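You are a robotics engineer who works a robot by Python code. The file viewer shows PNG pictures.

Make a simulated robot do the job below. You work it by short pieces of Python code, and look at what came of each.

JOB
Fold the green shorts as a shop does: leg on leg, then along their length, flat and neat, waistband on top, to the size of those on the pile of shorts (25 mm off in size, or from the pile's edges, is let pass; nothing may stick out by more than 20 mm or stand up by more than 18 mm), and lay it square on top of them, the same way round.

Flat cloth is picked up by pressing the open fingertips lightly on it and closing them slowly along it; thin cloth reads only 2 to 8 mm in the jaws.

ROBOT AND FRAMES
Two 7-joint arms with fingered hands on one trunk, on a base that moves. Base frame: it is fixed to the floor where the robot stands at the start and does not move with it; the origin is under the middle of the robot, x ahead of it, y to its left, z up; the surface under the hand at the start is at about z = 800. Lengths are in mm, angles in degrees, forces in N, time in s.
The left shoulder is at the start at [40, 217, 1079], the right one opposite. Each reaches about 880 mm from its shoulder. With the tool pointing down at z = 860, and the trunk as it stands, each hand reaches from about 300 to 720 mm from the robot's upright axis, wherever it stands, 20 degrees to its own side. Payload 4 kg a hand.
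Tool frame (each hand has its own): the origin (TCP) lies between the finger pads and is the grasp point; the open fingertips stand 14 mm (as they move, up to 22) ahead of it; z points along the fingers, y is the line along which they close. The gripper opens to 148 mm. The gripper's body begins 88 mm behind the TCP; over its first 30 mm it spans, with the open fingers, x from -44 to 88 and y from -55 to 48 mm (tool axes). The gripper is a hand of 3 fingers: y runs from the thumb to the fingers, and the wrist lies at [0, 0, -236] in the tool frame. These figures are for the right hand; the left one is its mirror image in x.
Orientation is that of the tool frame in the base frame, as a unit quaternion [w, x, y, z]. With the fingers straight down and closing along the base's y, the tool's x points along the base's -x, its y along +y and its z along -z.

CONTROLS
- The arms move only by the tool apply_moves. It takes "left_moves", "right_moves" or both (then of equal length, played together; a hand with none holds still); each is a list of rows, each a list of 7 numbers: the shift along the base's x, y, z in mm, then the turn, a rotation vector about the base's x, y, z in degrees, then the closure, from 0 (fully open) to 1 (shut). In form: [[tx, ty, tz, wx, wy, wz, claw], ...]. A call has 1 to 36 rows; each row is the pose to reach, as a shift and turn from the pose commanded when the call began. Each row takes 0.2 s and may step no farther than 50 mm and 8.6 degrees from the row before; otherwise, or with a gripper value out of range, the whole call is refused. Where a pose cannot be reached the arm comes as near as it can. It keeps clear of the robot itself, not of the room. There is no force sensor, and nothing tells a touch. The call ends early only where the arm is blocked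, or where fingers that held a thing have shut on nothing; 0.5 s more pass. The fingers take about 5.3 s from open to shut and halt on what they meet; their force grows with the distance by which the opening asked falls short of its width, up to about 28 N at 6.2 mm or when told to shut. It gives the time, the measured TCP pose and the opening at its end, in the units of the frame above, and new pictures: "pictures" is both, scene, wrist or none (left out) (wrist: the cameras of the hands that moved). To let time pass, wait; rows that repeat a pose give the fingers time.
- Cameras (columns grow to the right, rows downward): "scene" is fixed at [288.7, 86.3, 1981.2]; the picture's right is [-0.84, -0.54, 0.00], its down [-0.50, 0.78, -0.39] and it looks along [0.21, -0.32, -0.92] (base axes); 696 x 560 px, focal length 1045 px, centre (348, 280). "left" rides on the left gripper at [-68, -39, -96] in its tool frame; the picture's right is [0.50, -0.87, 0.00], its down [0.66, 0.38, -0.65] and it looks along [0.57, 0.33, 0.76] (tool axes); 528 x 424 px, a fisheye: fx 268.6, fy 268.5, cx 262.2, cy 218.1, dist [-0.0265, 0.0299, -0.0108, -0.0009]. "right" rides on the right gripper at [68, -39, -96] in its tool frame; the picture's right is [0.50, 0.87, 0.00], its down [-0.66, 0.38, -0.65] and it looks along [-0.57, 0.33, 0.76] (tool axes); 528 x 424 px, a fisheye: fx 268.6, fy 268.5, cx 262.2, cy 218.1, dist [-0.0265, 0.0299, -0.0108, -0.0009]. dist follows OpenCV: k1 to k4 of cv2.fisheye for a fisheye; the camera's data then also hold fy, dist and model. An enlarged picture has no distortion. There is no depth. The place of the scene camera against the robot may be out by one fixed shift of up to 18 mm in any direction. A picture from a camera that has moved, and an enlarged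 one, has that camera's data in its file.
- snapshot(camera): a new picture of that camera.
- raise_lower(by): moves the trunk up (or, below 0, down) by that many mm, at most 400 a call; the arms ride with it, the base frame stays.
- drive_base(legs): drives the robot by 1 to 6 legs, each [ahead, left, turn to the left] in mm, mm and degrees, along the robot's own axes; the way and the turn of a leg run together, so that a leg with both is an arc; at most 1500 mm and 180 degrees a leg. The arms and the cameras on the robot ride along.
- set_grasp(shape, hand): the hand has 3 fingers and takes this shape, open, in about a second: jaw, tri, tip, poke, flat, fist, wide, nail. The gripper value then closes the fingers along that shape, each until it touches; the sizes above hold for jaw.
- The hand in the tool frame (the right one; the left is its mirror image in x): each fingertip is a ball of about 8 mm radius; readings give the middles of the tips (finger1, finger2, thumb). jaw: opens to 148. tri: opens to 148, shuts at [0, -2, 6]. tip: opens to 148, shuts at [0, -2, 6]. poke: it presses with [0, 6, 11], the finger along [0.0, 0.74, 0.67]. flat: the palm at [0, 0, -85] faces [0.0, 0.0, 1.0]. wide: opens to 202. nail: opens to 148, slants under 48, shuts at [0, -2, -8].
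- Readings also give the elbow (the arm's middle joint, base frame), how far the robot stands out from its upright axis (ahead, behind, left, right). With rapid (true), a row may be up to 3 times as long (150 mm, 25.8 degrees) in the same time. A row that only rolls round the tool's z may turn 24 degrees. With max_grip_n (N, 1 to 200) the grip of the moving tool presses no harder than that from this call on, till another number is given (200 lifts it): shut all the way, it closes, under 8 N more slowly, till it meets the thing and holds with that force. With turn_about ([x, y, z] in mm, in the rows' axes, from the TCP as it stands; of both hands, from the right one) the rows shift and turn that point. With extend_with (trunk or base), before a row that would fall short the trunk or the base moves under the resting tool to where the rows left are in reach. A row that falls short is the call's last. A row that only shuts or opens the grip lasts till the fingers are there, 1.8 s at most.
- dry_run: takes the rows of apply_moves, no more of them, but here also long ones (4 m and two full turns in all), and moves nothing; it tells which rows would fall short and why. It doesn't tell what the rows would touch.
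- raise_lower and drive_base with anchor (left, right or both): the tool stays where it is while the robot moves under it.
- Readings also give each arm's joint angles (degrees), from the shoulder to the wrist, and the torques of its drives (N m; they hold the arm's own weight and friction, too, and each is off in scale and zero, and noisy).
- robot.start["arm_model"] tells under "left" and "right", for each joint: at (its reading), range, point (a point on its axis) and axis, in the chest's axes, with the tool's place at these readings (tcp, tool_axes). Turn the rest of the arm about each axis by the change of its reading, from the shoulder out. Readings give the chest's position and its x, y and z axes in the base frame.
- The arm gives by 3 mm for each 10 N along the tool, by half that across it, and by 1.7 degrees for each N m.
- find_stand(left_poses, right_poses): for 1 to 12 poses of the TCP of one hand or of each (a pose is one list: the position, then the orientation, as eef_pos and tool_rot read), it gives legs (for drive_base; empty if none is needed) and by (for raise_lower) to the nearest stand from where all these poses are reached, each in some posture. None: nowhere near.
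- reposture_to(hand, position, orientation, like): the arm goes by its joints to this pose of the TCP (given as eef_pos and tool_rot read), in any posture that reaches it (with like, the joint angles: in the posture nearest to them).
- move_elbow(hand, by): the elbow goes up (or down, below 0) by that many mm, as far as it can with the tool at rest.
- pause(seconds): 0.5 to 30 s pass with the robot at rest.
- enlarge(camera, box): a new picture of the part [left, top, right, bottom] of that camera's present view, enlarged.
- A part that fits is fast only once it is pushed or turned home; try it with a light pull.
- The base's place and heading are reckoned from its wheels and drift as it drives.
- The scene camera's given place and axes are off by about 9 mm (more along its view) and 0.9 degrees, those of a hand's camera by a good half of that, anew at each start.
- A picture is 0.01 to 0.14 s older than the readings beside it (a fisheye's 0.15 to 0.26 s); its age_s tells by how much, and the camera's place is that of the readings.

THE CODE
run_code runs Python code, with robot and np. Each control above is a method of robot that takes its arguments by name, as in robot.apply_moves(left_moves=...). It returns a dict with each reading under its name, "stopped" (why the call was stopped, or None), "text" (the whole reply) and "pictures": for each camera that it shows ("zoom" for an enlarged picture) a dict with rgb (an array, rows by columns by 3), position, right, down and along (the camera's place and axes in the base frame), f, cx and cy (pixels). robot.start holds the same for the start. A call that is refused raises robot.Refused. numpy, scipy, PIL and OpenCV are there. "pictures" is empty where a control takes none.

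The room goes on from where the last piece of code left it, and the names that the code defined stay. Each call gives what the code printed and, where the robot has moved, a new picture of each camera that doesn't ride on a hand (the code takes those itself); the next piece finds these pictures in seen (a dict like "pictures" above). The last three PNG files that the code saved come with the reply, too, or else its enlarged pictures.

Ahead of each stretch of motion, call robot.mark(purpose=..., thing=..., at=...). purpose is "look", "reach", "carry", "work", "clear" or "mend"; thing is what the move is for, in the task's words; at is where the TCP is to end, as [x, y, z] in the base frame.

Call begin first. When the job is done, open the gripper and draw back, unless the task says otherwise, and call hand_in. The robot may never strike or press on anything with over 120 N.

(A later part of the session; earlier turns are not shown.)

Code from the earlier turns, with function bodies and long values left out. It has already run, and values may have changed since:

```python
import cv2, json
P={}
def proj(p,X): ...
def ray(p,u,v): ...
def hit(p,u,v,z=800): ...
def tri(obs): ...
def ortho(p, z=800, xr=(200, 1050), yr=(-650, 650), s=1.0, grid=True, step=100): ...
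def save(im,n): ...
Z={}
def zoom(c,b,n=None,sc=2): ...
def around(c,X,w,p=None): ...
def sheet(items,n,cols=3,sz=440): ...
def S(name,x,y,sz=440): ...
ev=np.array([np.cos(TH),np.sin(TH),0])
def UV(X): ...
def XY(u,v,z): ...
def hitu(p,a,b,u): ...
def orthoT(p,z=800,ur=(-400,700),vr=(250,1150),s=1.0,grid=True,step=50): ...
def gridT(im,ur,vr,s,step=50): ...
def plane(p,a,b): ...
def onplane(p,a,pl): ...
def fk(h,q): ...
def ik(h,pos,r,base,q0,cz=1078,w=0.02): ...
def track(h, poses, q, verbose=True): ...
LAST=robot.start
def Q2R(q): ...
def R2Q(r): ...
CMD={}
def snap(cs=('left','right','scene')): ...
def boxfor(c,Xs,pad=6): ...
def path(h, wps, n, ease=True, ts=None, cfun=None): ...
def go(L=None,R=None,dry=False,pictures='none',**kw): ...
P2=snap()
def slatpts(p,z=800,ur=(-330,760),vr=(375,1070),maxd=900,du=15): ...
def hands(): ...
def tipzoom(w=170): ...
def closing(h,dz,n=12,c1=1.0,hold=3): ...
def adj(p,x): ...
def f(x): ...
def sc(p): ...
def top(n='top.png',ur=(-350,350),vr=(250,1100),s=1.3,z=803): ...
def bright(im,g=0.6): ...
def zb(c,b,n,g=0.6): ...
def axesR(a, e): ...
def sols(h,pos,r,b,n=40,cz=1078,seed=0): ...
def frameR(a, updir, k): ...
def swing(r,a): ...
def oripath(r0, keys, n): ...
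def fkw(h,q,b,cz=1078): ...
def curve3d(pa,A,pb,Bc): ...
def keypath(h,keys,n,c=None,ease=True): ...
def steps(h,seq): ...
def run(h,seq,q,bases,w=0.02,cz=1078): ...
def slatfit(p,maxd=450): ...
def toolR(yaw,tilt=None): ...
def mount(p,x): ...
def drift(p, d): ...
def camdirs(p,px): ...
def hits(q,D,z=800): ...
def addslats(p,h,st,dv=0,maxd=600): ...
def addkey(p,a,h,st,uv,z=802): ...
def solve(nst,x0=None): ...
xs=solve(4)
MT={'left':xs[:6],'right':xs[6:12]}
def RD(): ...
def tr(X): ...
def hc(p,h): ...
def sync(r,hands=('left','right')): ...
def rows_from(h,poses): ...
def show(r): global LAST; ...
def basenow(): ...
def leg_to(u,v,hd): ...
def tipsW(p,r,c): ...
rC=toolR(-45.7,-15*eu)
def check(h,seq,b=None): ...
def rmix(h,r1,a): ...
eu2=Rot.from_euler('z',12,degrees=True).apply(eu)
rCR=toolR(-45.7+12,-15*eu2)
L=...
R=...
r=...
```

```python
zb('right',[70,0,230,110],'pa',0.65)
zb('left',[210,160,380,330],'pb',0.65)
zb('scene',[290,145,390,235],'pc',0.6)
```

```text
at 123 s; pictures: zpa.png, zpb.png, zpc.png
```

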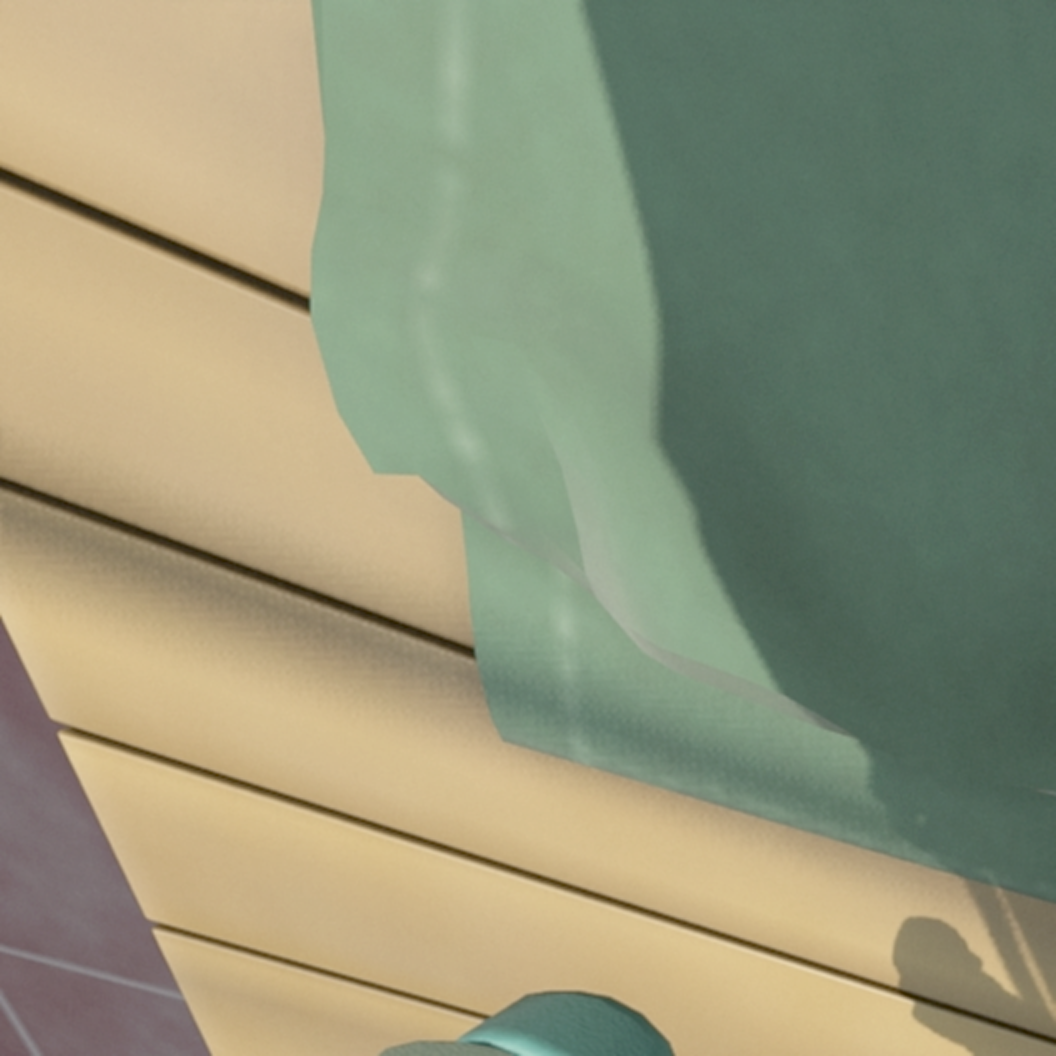

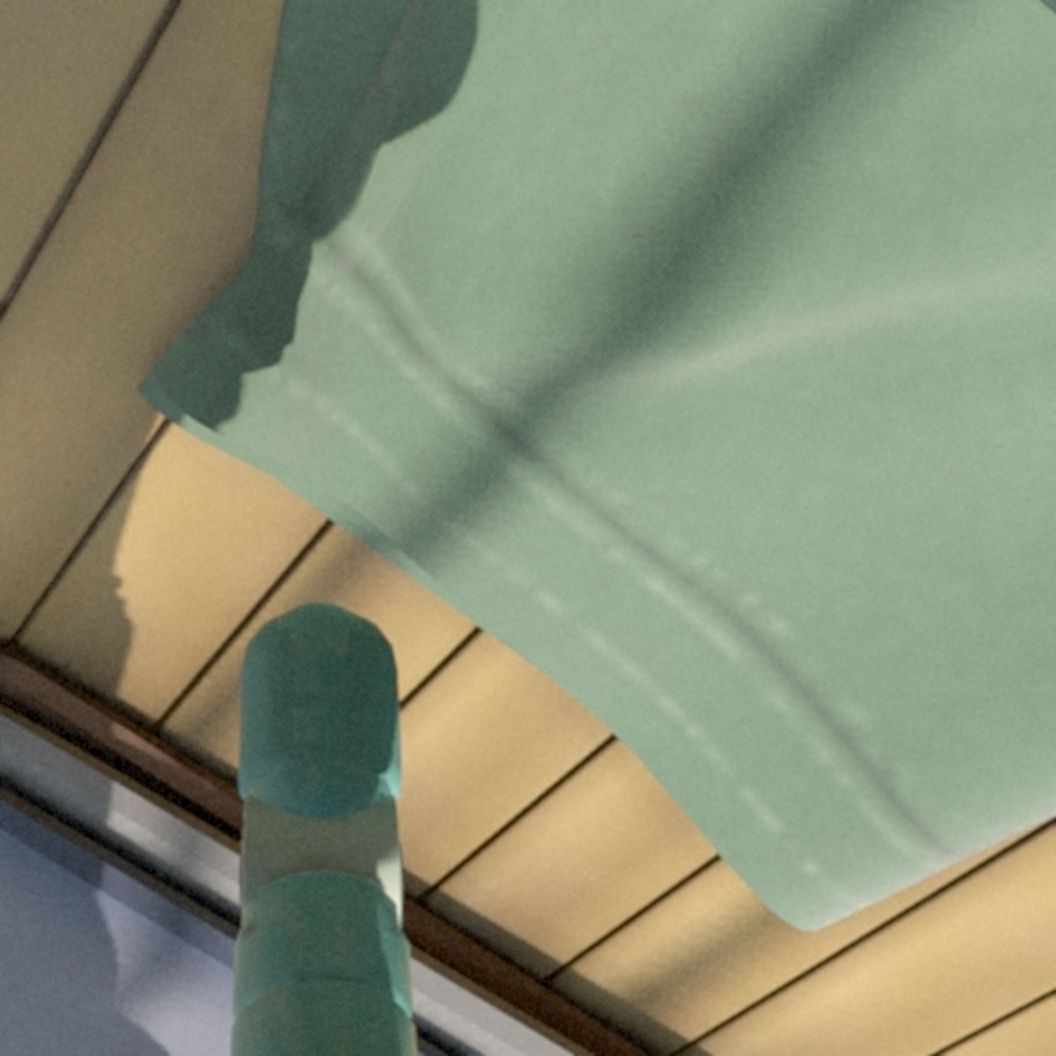

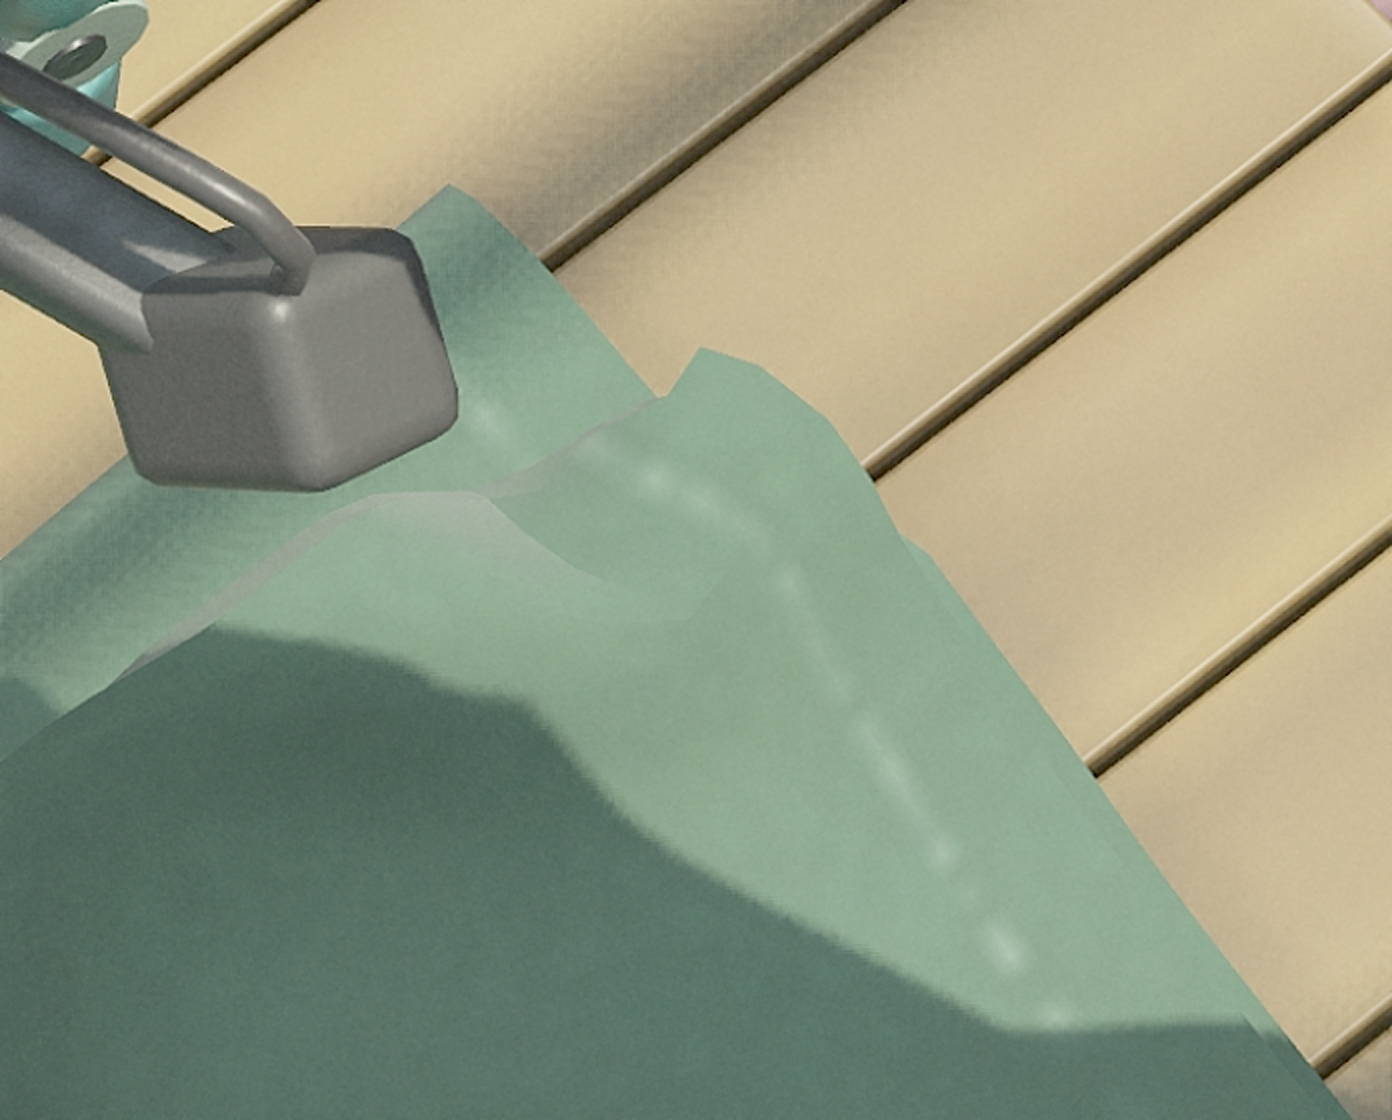

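```python
zb('left',[140,260,260,380],'qa',0.7)
zb('left',[250,290,370,410],'qb',0.7)
DRS=xs[12:].reshape(-1,3)
def hcs(p,h,st): return drift(mount(p,MT[h]),DRS[st])
ims=[orthoT(hcs(Z['a'],'left',0),z=848,ur=(270,630),vr=(380,760),s=1.8,step=20),orthoT(hc(P['left'],'left'),z=848,ur=(270,630),vr=(380,760),s=1.8,step=20)]
save(np.hstack(ims),'pile.png')
```

```text
at 123 s; pictures: zqa.png, zqb.png, pile.png
```

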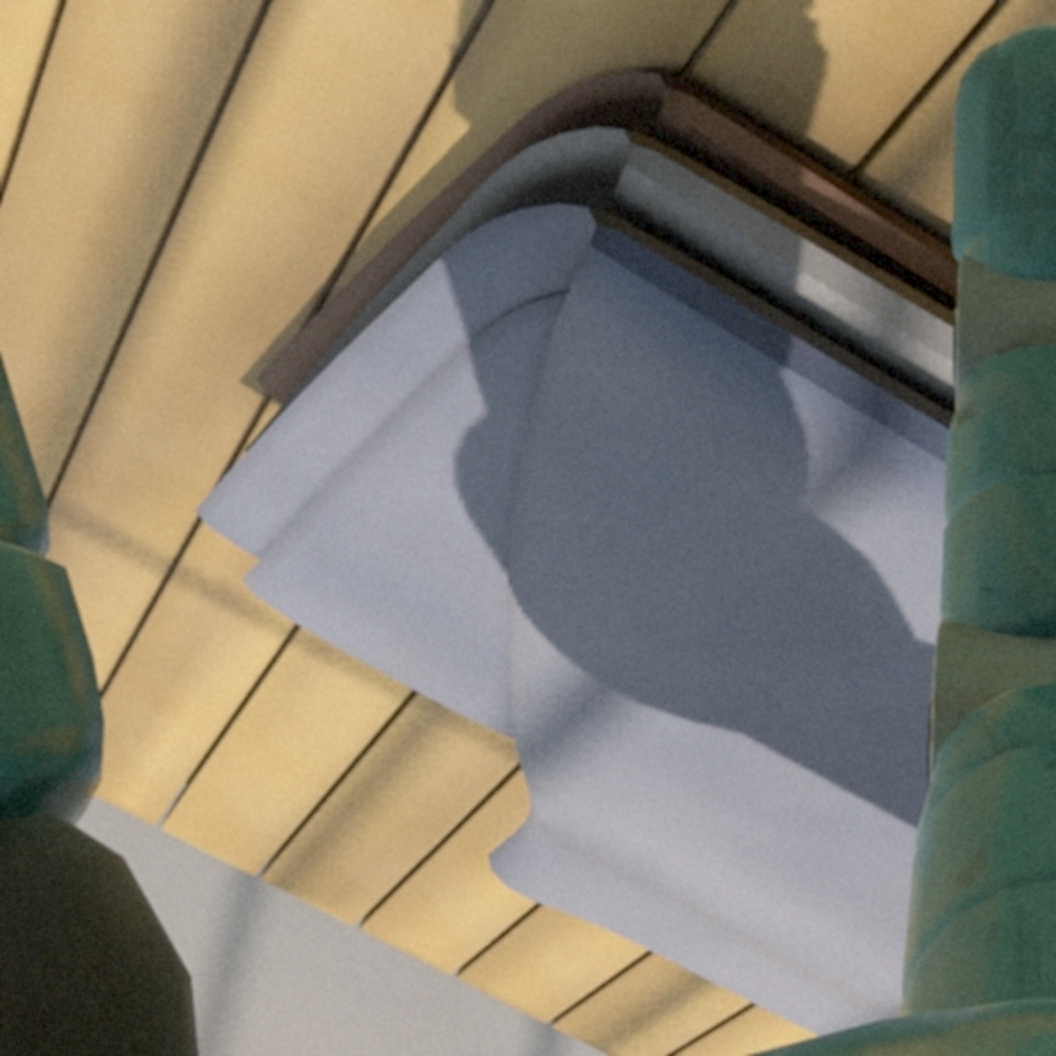

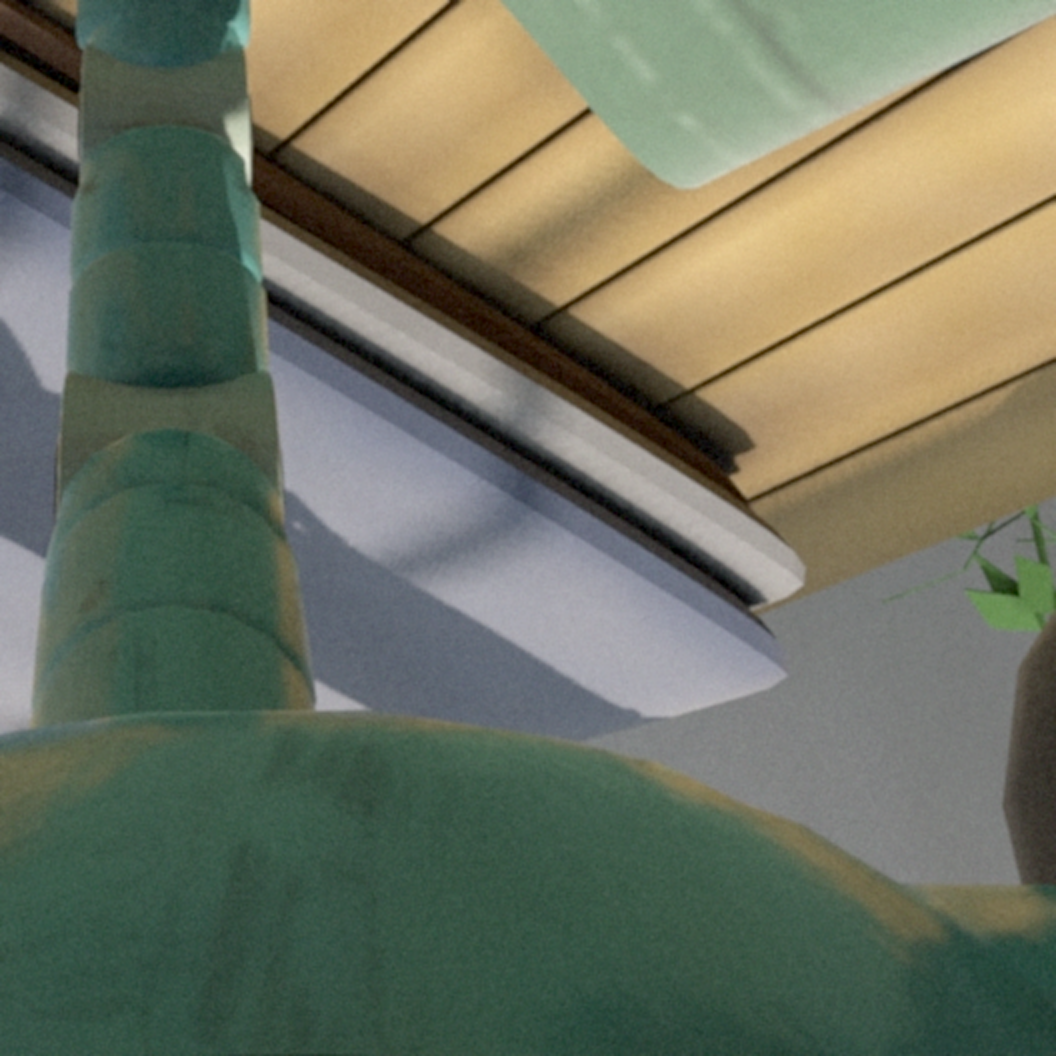

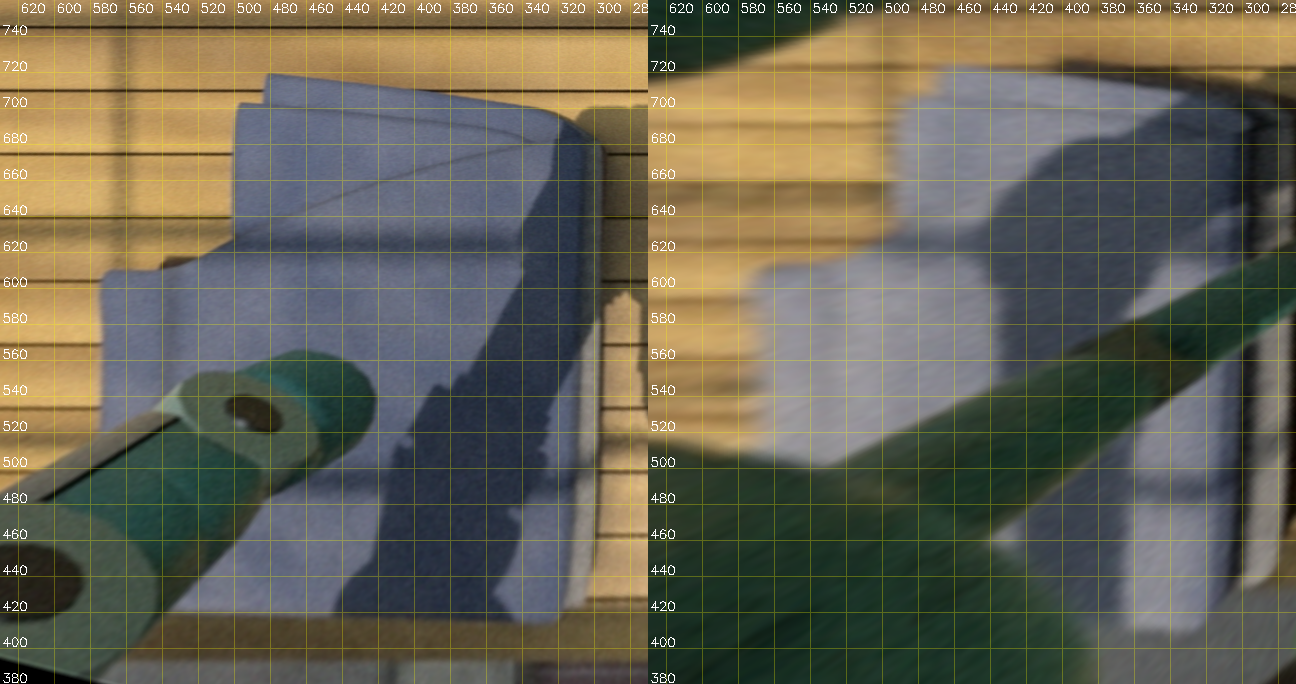

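```python
d_=hcs(Z['d'],'left',0); f_=hcs(Z['f'],'right',0); p1=hcs(Z['p1'],'left',1); qa=hc(Z['qa'],'left'); qb=hc(Z['qb'],'left'); l2=hcs(P2['left'],'left',1); a_=hcs(Z['a'],'left',0); c_=hcs(Z['c'],'left',0)
T_={'legtip1':[(d_,108/2,230/2),(f_,452/2,722/2),(p1,323/2,667/2),(qa,199/2,513/2)],
'legtip2':[(d_,130/2,338/2),(f_,563/2,728/2),(p1,345/2,708/2),(qa,244/2,579/2)],
'notch':[(d_,365/2,662/2),(f_,868/2,627/2),(p1,466/2,803/2),(qa,515/2,740/2)],
'waist far':[(d_,257/2,779/2),(p1,451/2,867/2),(qa,489/2,858/2)],
'near fold':[(c_,215,512),(p1,825/2,908/2),(qb,787/2,675/2)],
'far fold':[(qa,595/2,225/2),(f_,152/2,390/2),(p1,528/2,543/2)]}
for k_,o in T_.items():
    X,e=tri(o); print(k_,UV(X),e)
for z in (846,850,854): print(z,'waist near',UV(hit(l2,312/2,725/2,z)),'near edge',UV(hit(l2,495/2,675/2,z)), UV(hit(a_,385,502,z)))
print('green waist near corner',UV(hit(hc(Z['pb'],'left'),805/2,930/2,808)))
```

```text
legtip1 [488.2 722.3 838.7] [0.5, 1.1, 1.6, 0.9]
legtip2 [503.6 704.4 840.8] [1.5, 1.7, 1.9, 1.5]
notch [502.2 628.2 844.8] [1.0, 1.9, 2.0, 0.3]
waist far [576.9 608.2 842.8] [1.8, 2.5, 1.2]
near fold [321.  413.4 848.9] [1.6, 0.7, 1.4]
far fold [302.  685.1 845.3] [1.6, 1.4, 2.8]
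846 waist near [593.2 424.8 846. ] near edge [376.  408.5 846. ] [497.8 418.2 846. ]
850 waist near [579.7 430.5 850. ] near edge [369.2 414.8 850. ] [494.4 420.1 850. ]
854 waist near [566.3 436.3 854. ] near edge [362.3 421.1 854. ] [491. 422. 854.]
green waist near corner [248.3 500.8 808. ]
at 123 s; pictures: none, as the robot has not moved
```

```python
ANG=4.4  # garment's turn on the table (its +u end lies farther out)
yR=74.3-ANG; yL=-105.7-ANG
gN=np.array([-36.,480.]); dn=np.array([-np.sin(np.radians(ANG)),np.cos(np.radians(ANG))])
pN=gN+28*dn; pF=gN+239*dn; r0_=50
tN=pN-0.5*r0_*dn; tF=pF+0.5*r0_*dn
print(pN,pF,tN,tF); c0_=1-(r0_-8)/74
print(tipsW(XY(*tN,816),toolR(yL),c0_)); print(tipsW(XY(*tF,816),toolR(yR),c0_))
def seqcheck(h,items,q,cz_):
    prev=None
    for uvz,yaw,tilt,b in items:
        cur=np.r_[uvz,yaw,tilt,b]; n=1 if prev is None else 6; worst=0
        for k_ in range(1,n+1):
            x=cur if prev is None else prev+(cur-prev)*k_/n
            B=XY(x[5],x[6],0); q,e,pts=ik(h,XY(*x[:3]),toolR(x[3],x[4]*ev),(B[0],B[1],x[7]),q,cz=cz_); worst=max(worst,e)
        prev=cur; print(h,uvz,tilt,b,'err %.0f'%worst,np.round(q),'elbow',np.round(UV(pts[3])),'wrist',np.round(UV(pts[5])))
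print(UV(toolR(0,45*ev).apply([0,0,1])))
b1=tuple(np.round(basenow())); b2=(270,116,-10.5)
seqcheck('left',[(UV(CMD['left'][0]).round(),-45.7,0,b1),((-37,485,816),yL,0,b1),((-38,505,1130),yL,25,b1),((124,470,1130),yL,25,b2),((540,445,1130),-108,45,b2),((350,440,885),-108,45,b2)],np.array(LAST['left_joint angles']),1206)
seqcheck('right',[(UV(CMD['right'][0]).round(),-25.7,0,b1),((-56,743,816),yR,0,b1),((-54,715,1130),yR,25,b1),((108,680,1130),yR,25,b2),((530,655,1130),72,45,b2),((340,650,885),72,45,b2)],np.array(LAST['right_joint angles']),1206)
```

```text
[-38.1 507.9] [-54.3 718.3] [-36.2 483. ] [-56.3 743.2]
[[  5.  511.2 810. ]
 [-81.3 504.6 810. ]
 [-32.4 433.1 810. ]]
[[-97.5 715.  810. ]
 [-11.2 721.6 810. ]
 [-60.1 793.1 810. ]]
[ 0.7 -0.  -0.7]
left [ 90. 690. 930.] 0 (np.float64(108.0), np.float64(116.0), np.float64(-11.0)) err 0 [  93.   -6. -108.   54. -104.   93.  -94.] elbow [ 291.  503. 1218.] wrist [  90.  690. 1166.]
left (-37, 485, 816) 0 (np.float64(108.0), np.float64(116.0), np.float64(-11.0)) err 0 [  85.  -17. -115.   83. -114.   79. -110.] elbow [ 219.  486. 1164.] wrist [ -37.  485. 1052.]
left (-38, 505, 1130) 25 (np.float64(108.0), np.float64(116.0), np.float64(-11.0)) err 34 [ 114.  -22.  -90.   69. -120.  137. -151.] elbow [ 187.  449. 1342.] wrist [ -88.  496. 1353.]
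left (124, 470, 1130) 25 (270, 116, -10.5) err 34 [ 117.  -22.  -90.   75. -113.  133. -143.] elbow [ 351.  442. 1355.] wrist [  73.  465. 1354.]
left (540, 445, 1130) 45 (270, 116, -10.5) err 0 [ 128.   22. -115.  129. -120.  138. -147.] elbow [ 626.  408. 1411.] wrist [ 373.  445. 1297.]
left (350, 440, 885) 45 (270, 116, -10.5) err 0 [  89.  -12. -119.  102. -132.  133. -123.] elbow [ 423.  496. 1184.] wrist [ 183.  440. 1052.]
right [-120.  770.  935.] 0 (np.float64(108.0), np.float64(116.0), np.float64(-11.0)) err 0 [  95.   29. -113.   56. -102.   91.  102.] elbow [-228.  519. 1228.] wrist [-120.  770. 1171.]
right (-56, 743, 816) 0 (np.float64(108.0), np.float64(116.0), np.float64(-11.0)) err 0 [  85.   23. -115.   59. -101.   76.   22.] elbow [-193.  527. 1165.] wrist [ -56.  743. 1052.]
right (-54, 715, 1130) 25 (np.float64(108.0), np.float64(116.0), np.float64(-11.0)) err 0 [ 110.   39. -103.   71.  -84.   97.   10.] elbow [-290.  474. 1308.] wrist [-154.  715. 1344.]
right (108, 680, 1130) 25 (270, 116, -10.5) err 0 [ 112.   45. -102.   83.  -85.   95.   17.] elbow [-156.  457. 1307.] wrist [   8.  680. 1344.]
right (530, 655, 1130) 45 (270, 116, -10.5) err 0 [ 99.   1. -88.  66. -83.  63.  51.] elbow [ 114.  534. 1265.] wrist [ 363.  655. 1297.]
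right (340, 650, 885) 45 (270, 116, -10.5) err 0 [ 74.  28. -94.  87. -87.  46.  40.] elbow [ -60.  511. 1116.] wrist [ 173.  650. 1052.]
at 123 s; pictures: none, as the robot has not moved
```

```python
import inspect
top(ur=(-350,450),vr=(300,900),s=1.5)
hands()
save(cv2.resize(P['scene']['rgb'],None,fx=1.6,fy=1.6,interpolation=cv2.INTER_CUBIC),'scene.png')
show(LAST)
```

```text
t 123.2 stopped None base [108.2 116.2 -10.5] chest z 1205.9
left uvz [ 90.6 690.  929.5] d [ 0.6 -0.  -0.5] rot err 0.1 w 111.0 tips [[-54.9, 32.3, 6.3], [54.5, 32.2, 6.1], [-0.4, -63.1, 4.8]] 
   q [96.7, 0.6, -109.8, 77.9, -117.1, 79.9, -67.8] elbow [ 331.   501.6 1239. ] tq [19.13, 1.56, 7.18, -0.59, -0.06, -0.14, -0.11]
right uvz [-120.5  770.2  935.5] d [-0.5  0.2  0.5] rot err 0.3 w 121.4 tips [[59.6, 33.7, 6.1], [-59.0, 34.1, 5.9], [0.7, -68.3, 6.4]] 
   q [96.8, 35.8, -110.5, 71.2, -106.2, 81.4, 115.7] elbow [-271.2  499.5 1233. ] tq [18.63, -0.56, 4.88, -0.47, 0.01, 0.07, -0.16]
at 123 s; pictures: top.png, hands.png, scene.png
```

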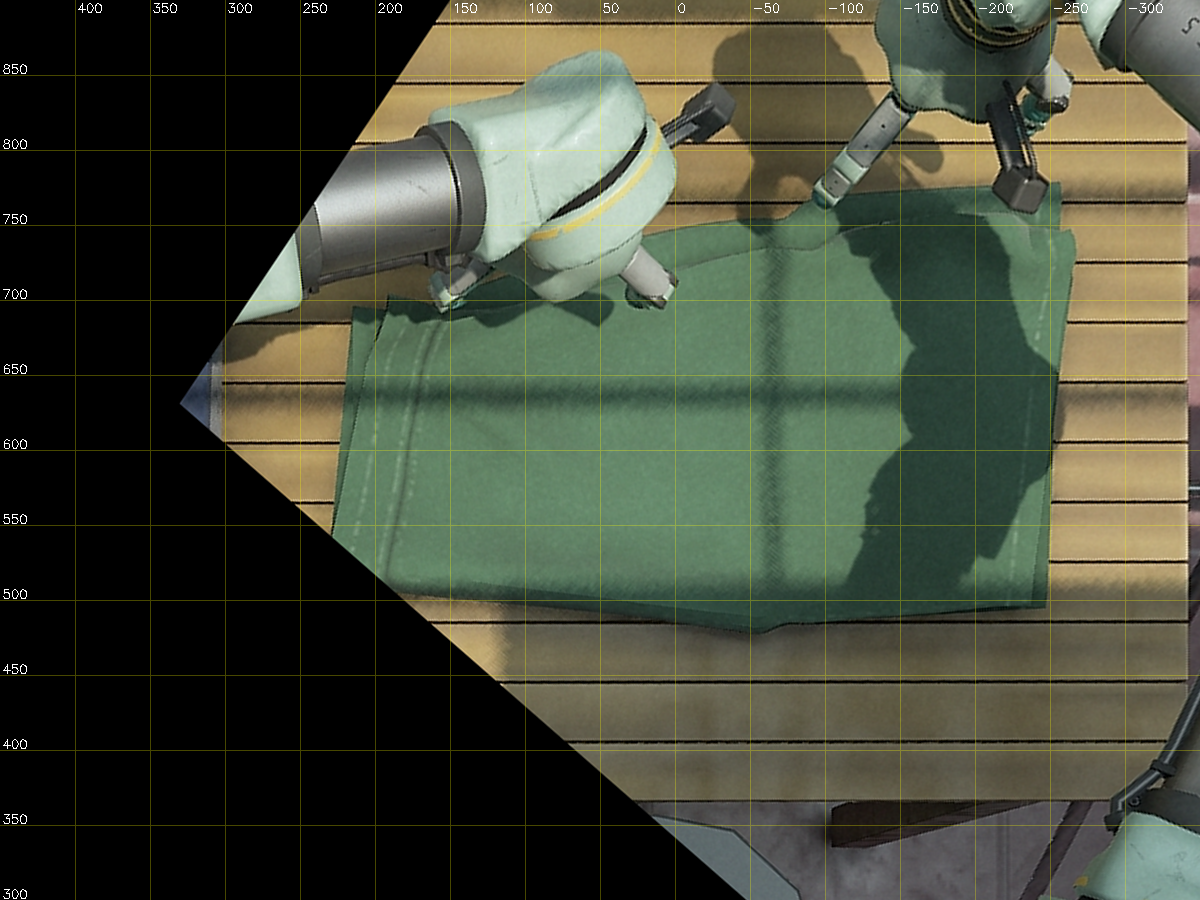

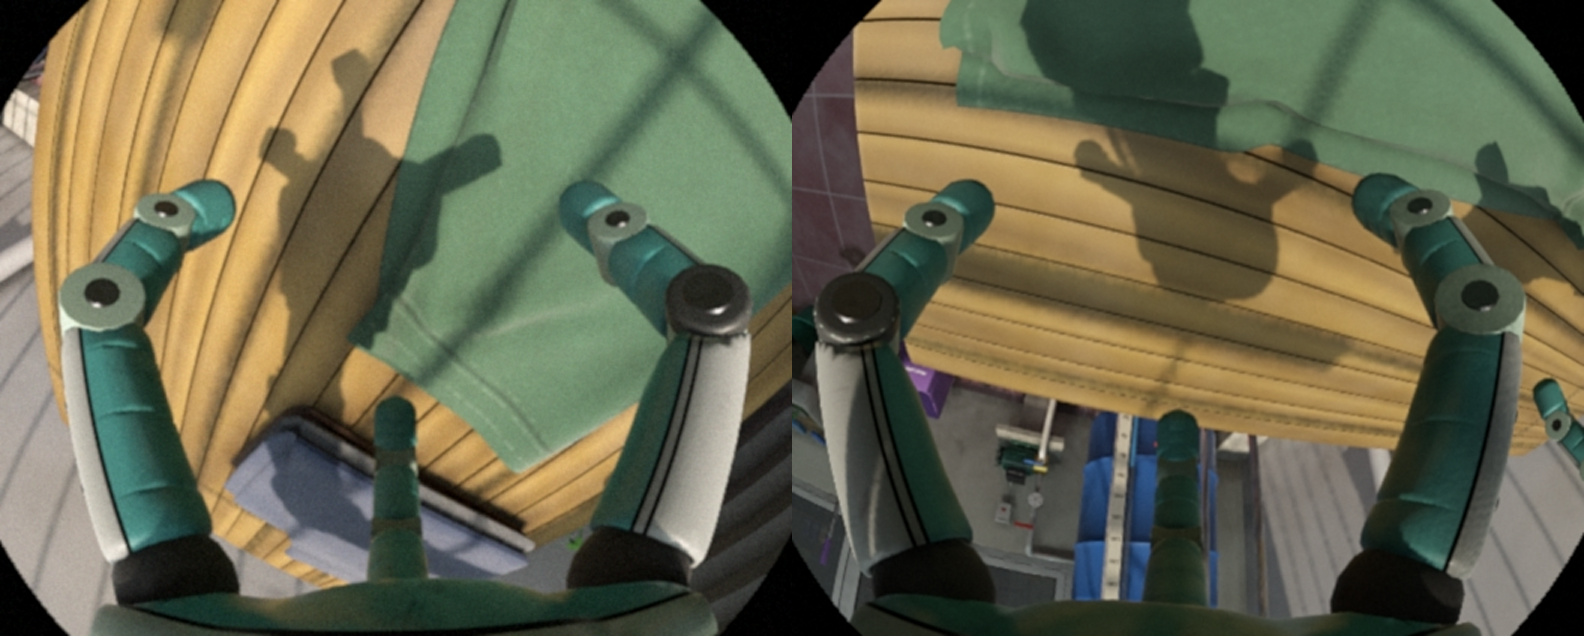

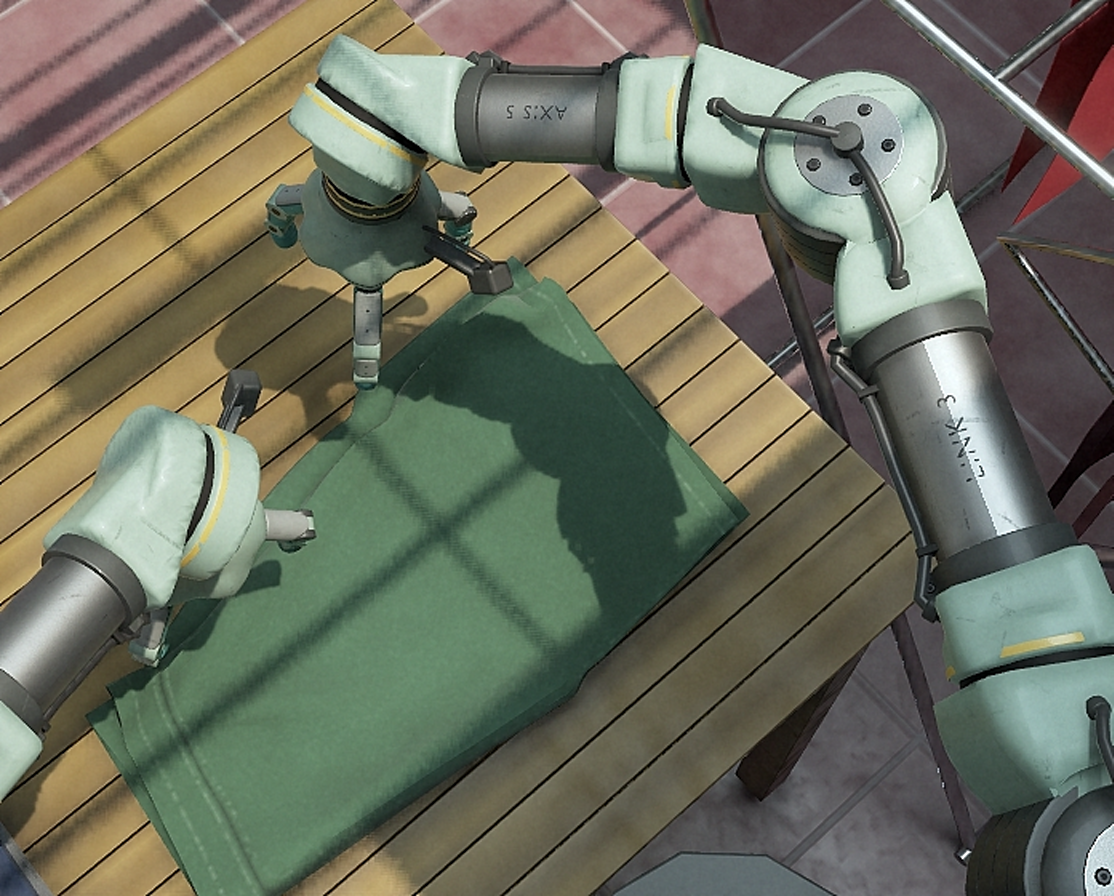

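```python
print(yL,yR)
cP=1-(50-8)/74
print(cP)
print(np.round(tipsW(XY(-36,483,816),toolR(yL),cP)))
print(np.round(tipsW(XY(-56,743,816),toolR(yR),cP)))
L=path('left',[((10,560,915),rmix('left',toolR(yL),0.6),0.37),((-36,483,845),toolR(yL),cP)],15)
R=path('right',[((-75,752,905),rmix('right',toolR(yR),0.65),0.35),((-56,743,845),toolR(yR),cP)],15)
check('left',L);check('right',R)
go(L,R,dry=True)
```

```text
-110.10000000000001 69.89999999999999
0.43243243243243246
[[  5. 511. 810.]
 [-81. 505. 810.]
 [-32. 433. 810.]]
[[-97. 715. 810.]
 [-11. 721. 810.]
 [-60. 793. 810.]]
left step [20.9  5.5] err 0.0 margin 5 q [  90.  -18. -115.   85. -109.   77. -109.] elbow [ 219.  487. 1195.] min u [ 219.  487. 1195.]
right step [9.4 9.9] err 0.0 margin 31 q [  89.   25. -116.   63. -100.   78.   23.] elbow [-201.  529. 1187.] min u [-264.  505. 1231.]
every row is in reach
left fingertips at the last pose, as now bent (base frame): [[463.0, -228.0, 839.0], [503.0, -125.0, 839.0], [395.0, -142.0, 840.0]]
right fingertips at the last pose, as now bent (base frame): [[643.0, -302.0, 839.0], [686.0, -192.0, 839.0], [760.0, -285.0, 839.0]]
at 123 s; pictures: scene
```

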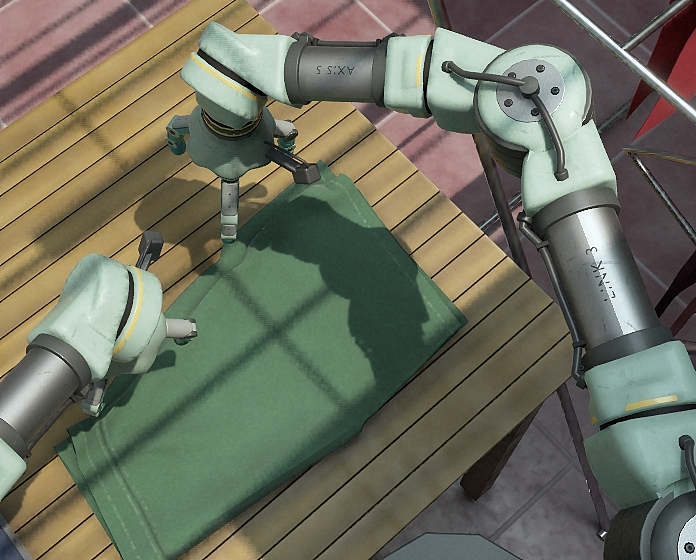

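```python
L=path('left',[((10,560,915),rmix('left',toolR(yL),0.6),0.37),((-36,483,845),toolR(yL),cP)],18)
R=path('right',[((-75,752,905),rmix('right',toolR(yR),0.65),0.35),((-56,743,845),toolR(yR),cP)],18)
print(steps('left',L),steps('right',R))
robot.mark(purpose='reach',thing='green shorts, both edges of the cross fold line',at=[float(x) for x in XY(-36,483,816)])
r=go(L,R)
hands()
snap(('scene',))
ims=[orthoT(hc(P['left'],'left'),z=803,ur=(-170,100),vr=(400,620),s=3,step=20),orthoT(hc(P['right'],'right'),z=803,ur=(-190,80),vr=(620,840),s=3,step=20)]
save(np.hstack(ims),'o.png')
```

```text
[17.5  4.6] [7.8 8.3]
t 127.4 stopped None base [108.2 116.2 -10.5] chest z 1206.7
left uvz [-35.4 482.9 844.8] d [ 0.6 -0.1 -0.2] rot err 0.1 w 85.5 tips [[-43.2, 25.3, 5.6], [44.2, 24.8, 6.4], [-0.4, -50.7, 6.3]] 
   q [90.6, -17.1, -114.6, 87.5, -110.4, 77.0, -106.7] elbow [ 220.4  488.  1198. ] tq [14.84, 0.17, 6.8, -0.36, 0.13, -0.09, -0.05]
right uvz [-55.7 743.6 845.5] d [0.3 0.6 0.5] rot err 0.6 w 84.0 tips [[42.9, 24.8, 5.7], [-42.9, 25.4, 5.8], [-0.3, -49.8, 6.1]] 
   q [89.1, 24.5, -115.4, 63.2, -100.6, 78.7, 23.7] elbow [-203.7  526.2 1189. ] tq [18.87, 0.15, 4.3, -0.71, -0.09, 0.03, -0.12]
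at 127 s; pictures: scene, hands.png, o.png
```

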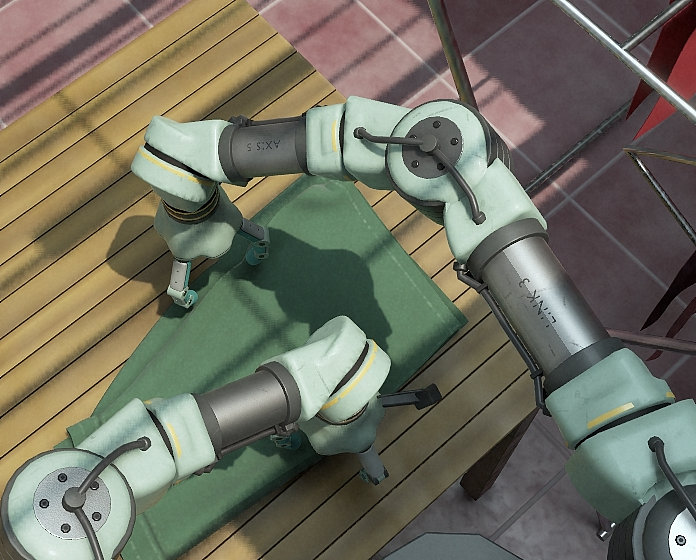

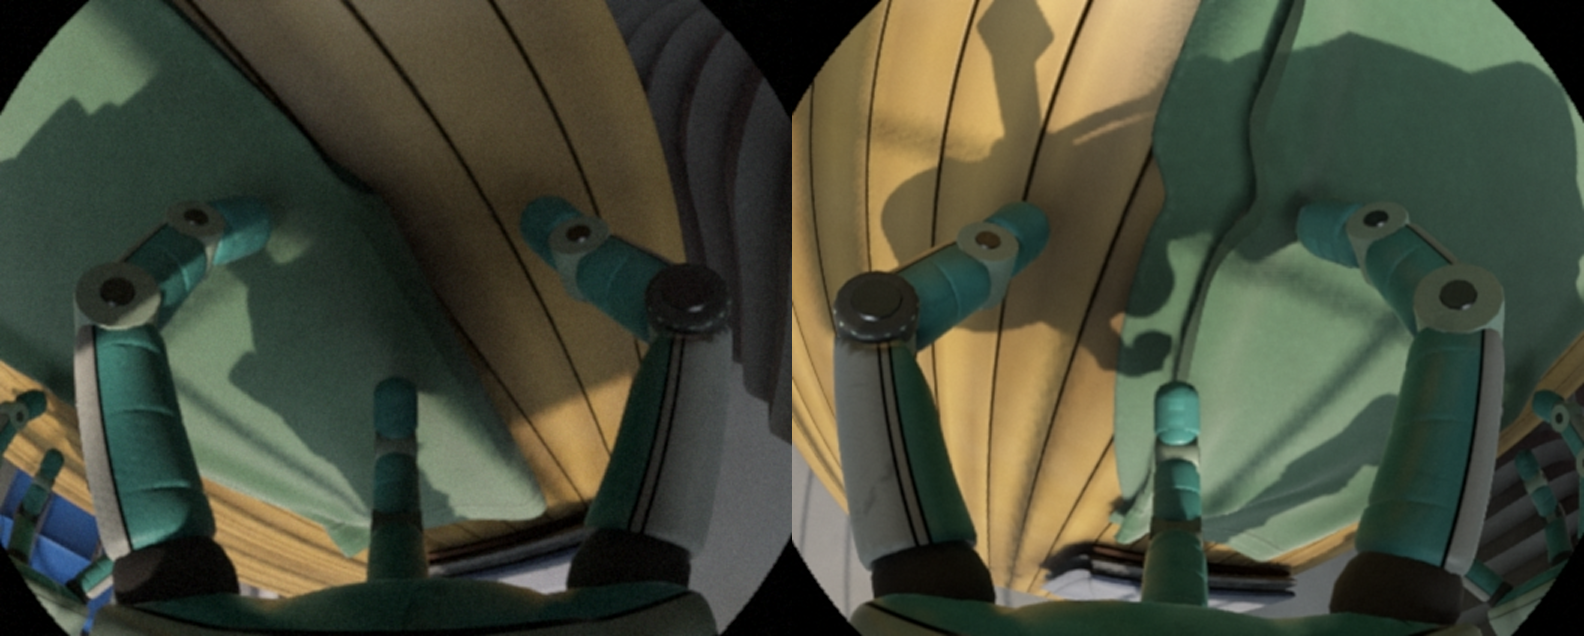

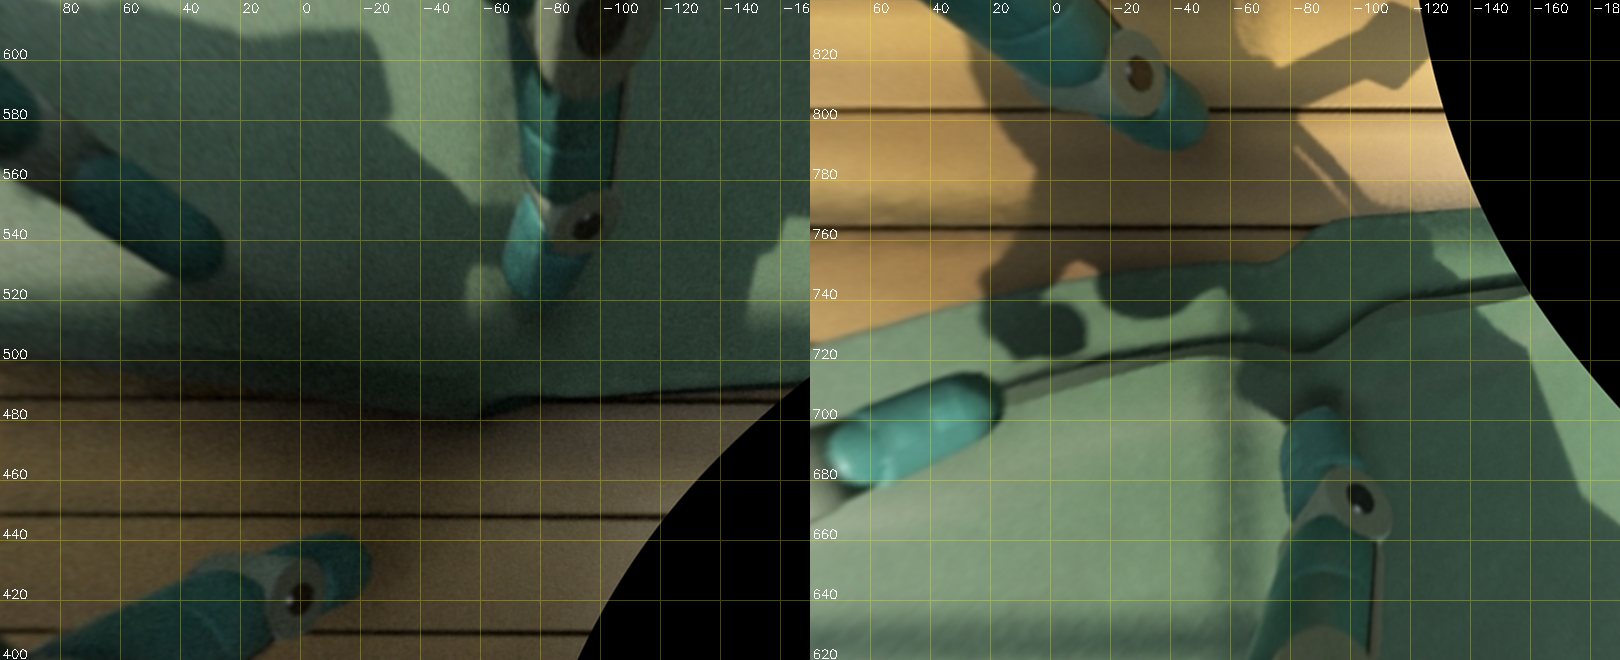

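```python
def pinchseq(h,start,inw,yaw,z0=816,z1=814,n=17):
    seq=path(h,[((start[0],start[1],826),None,None),((start[0],start[1],z0),None,None)],6,ts=[0.6,1])
    p,r_,c0=seq[-1]; seq.append(seq[-1])
    for i in range(1,n+1):
        a=i/n
        seq.append((XY(start[0]+inw[0]*a,start[1]+inw[1]*a,z0+(z1-z0)*min(1,2*a)),r_,c0+(1-c0)*a))
    return seq+[seq[-1]]*3
L=pinchseq('left',(-36,482),(-1.2,18),yL)
R=pinchseq('right',(-55,732),(1.2,-18),yR)
print(len(L),steps('left',L),steps('right',R))
robot.mark(purpose='reach',thing='green shorts, pinch all layers on the cross fold line',at=[float(x) for x in XY(-37,500,814)])
r=go(L,R)
hands(); tipzoom(220)
```

```text
27 [6.2 0. ] [7.2 0. ]
t 133.2 stopped None base [108.2 116.2 -10.5] chest z 1206.8
left uvz [-37.7 498.3 816.5] d [-0.5 -1.7  2.5] rot err 0.0 w 23.9 tips [[-10.1, 5.8, 2.7], [9.3, 3.3, 0.2], [0.5, -12.2, 2.2]] 
   q [87.1, -18.1, -117.0, 81.1, -110.0, 75.2, -110.6] elbow [ 214.2  484.6 1177. ] tq [13.72, 0.84, 4.43, 0.17, -0.39, -0.23, 0.05]
right uvz [-54.7 715.2 816.8] d [-0.9  1.2  2.8] rot err 0.3 w 16.4 tips [[7.6, 2.9, 2.0], [-12.0, 5.1, 3.1], [-0.5, -8.8, 2.4]] 
   q [87.0, 27.0, -115.9, 70.9, -104.2, 74.4, 31.6] elbow [-219.   520.3 1177. ] tq [15.55, 0.65, 3.22, 0.27, 0.19, 0.26, -0.13]
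at 133 s; pictures: scene, hands.png, tips.png
```

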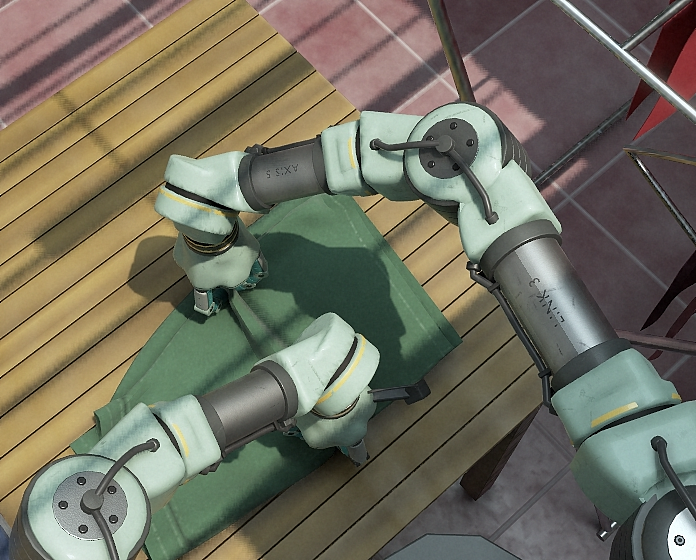

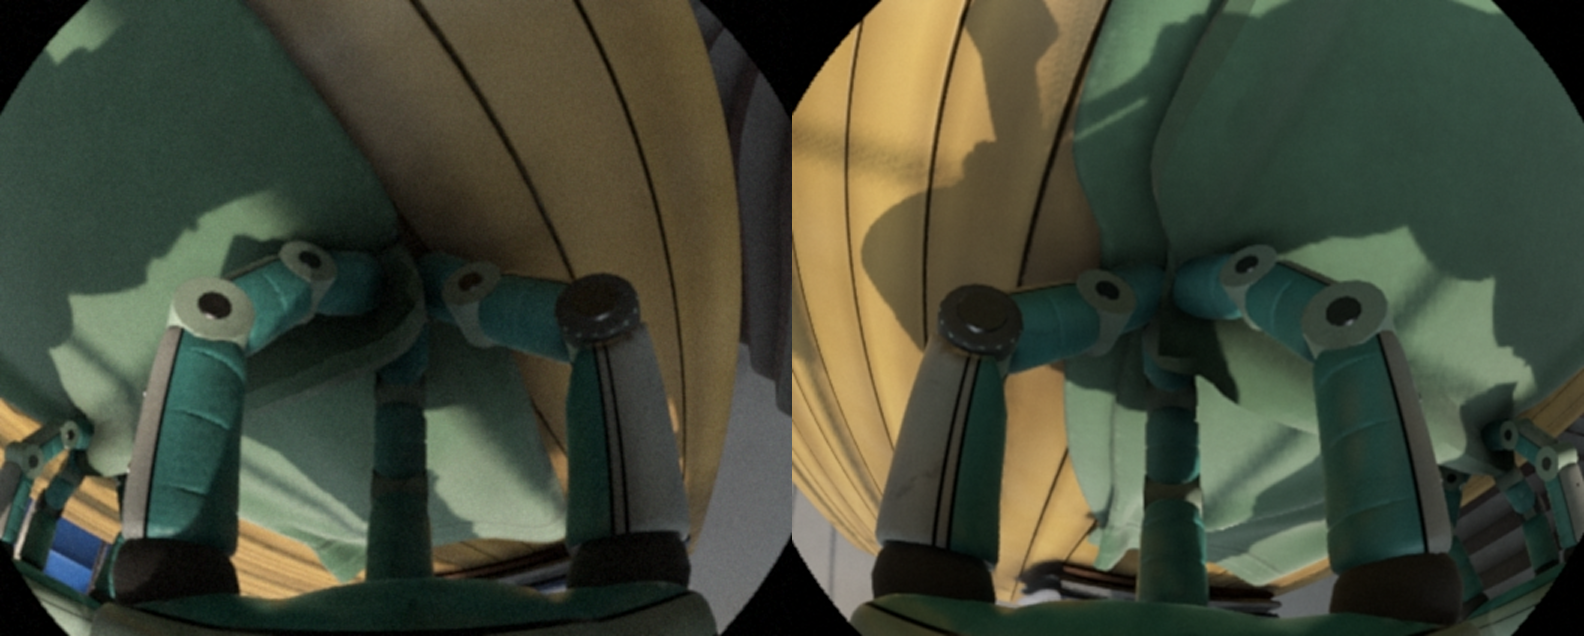

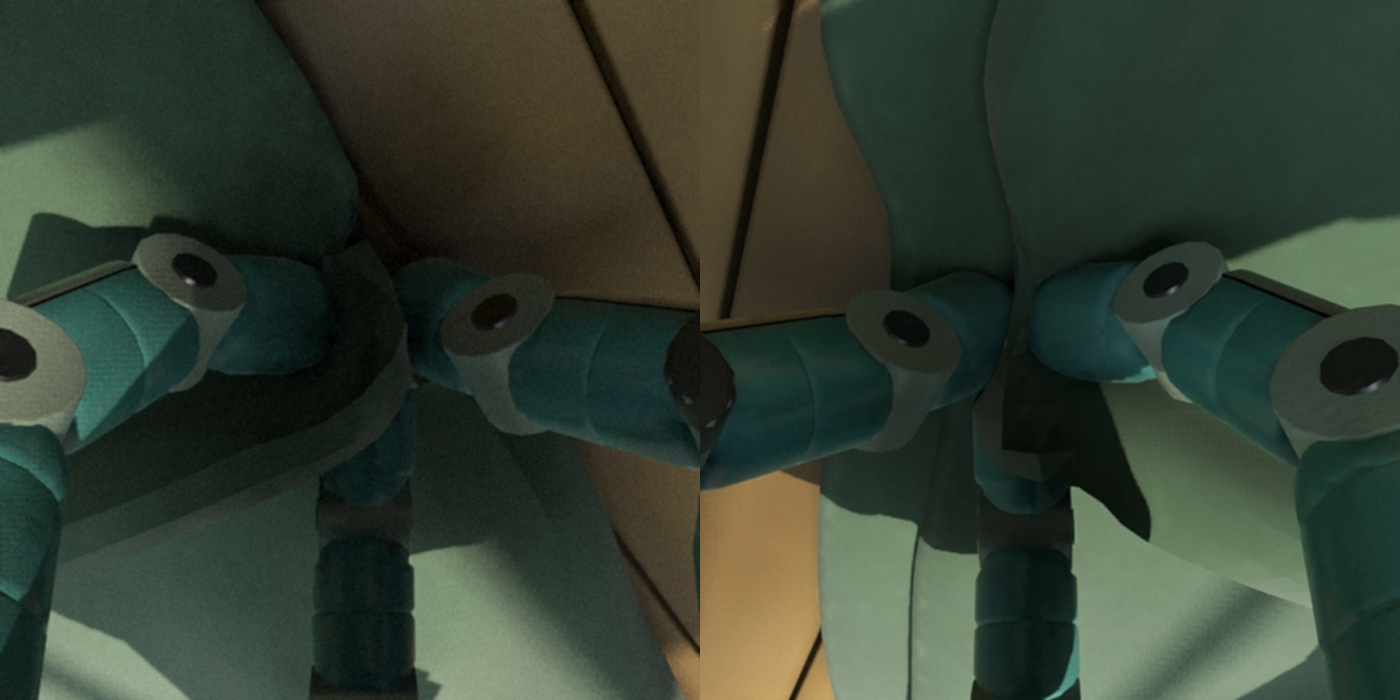

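```python
top(ur=(-350,350),vr=(400,850),s=2)
zb('scene',[130,220,330,400],'s',0.7)
zb('right',[190,150,370,330],'r',0.55)
```

```text
at 133 s; pictures: top.png, zs.png, zr.png
```

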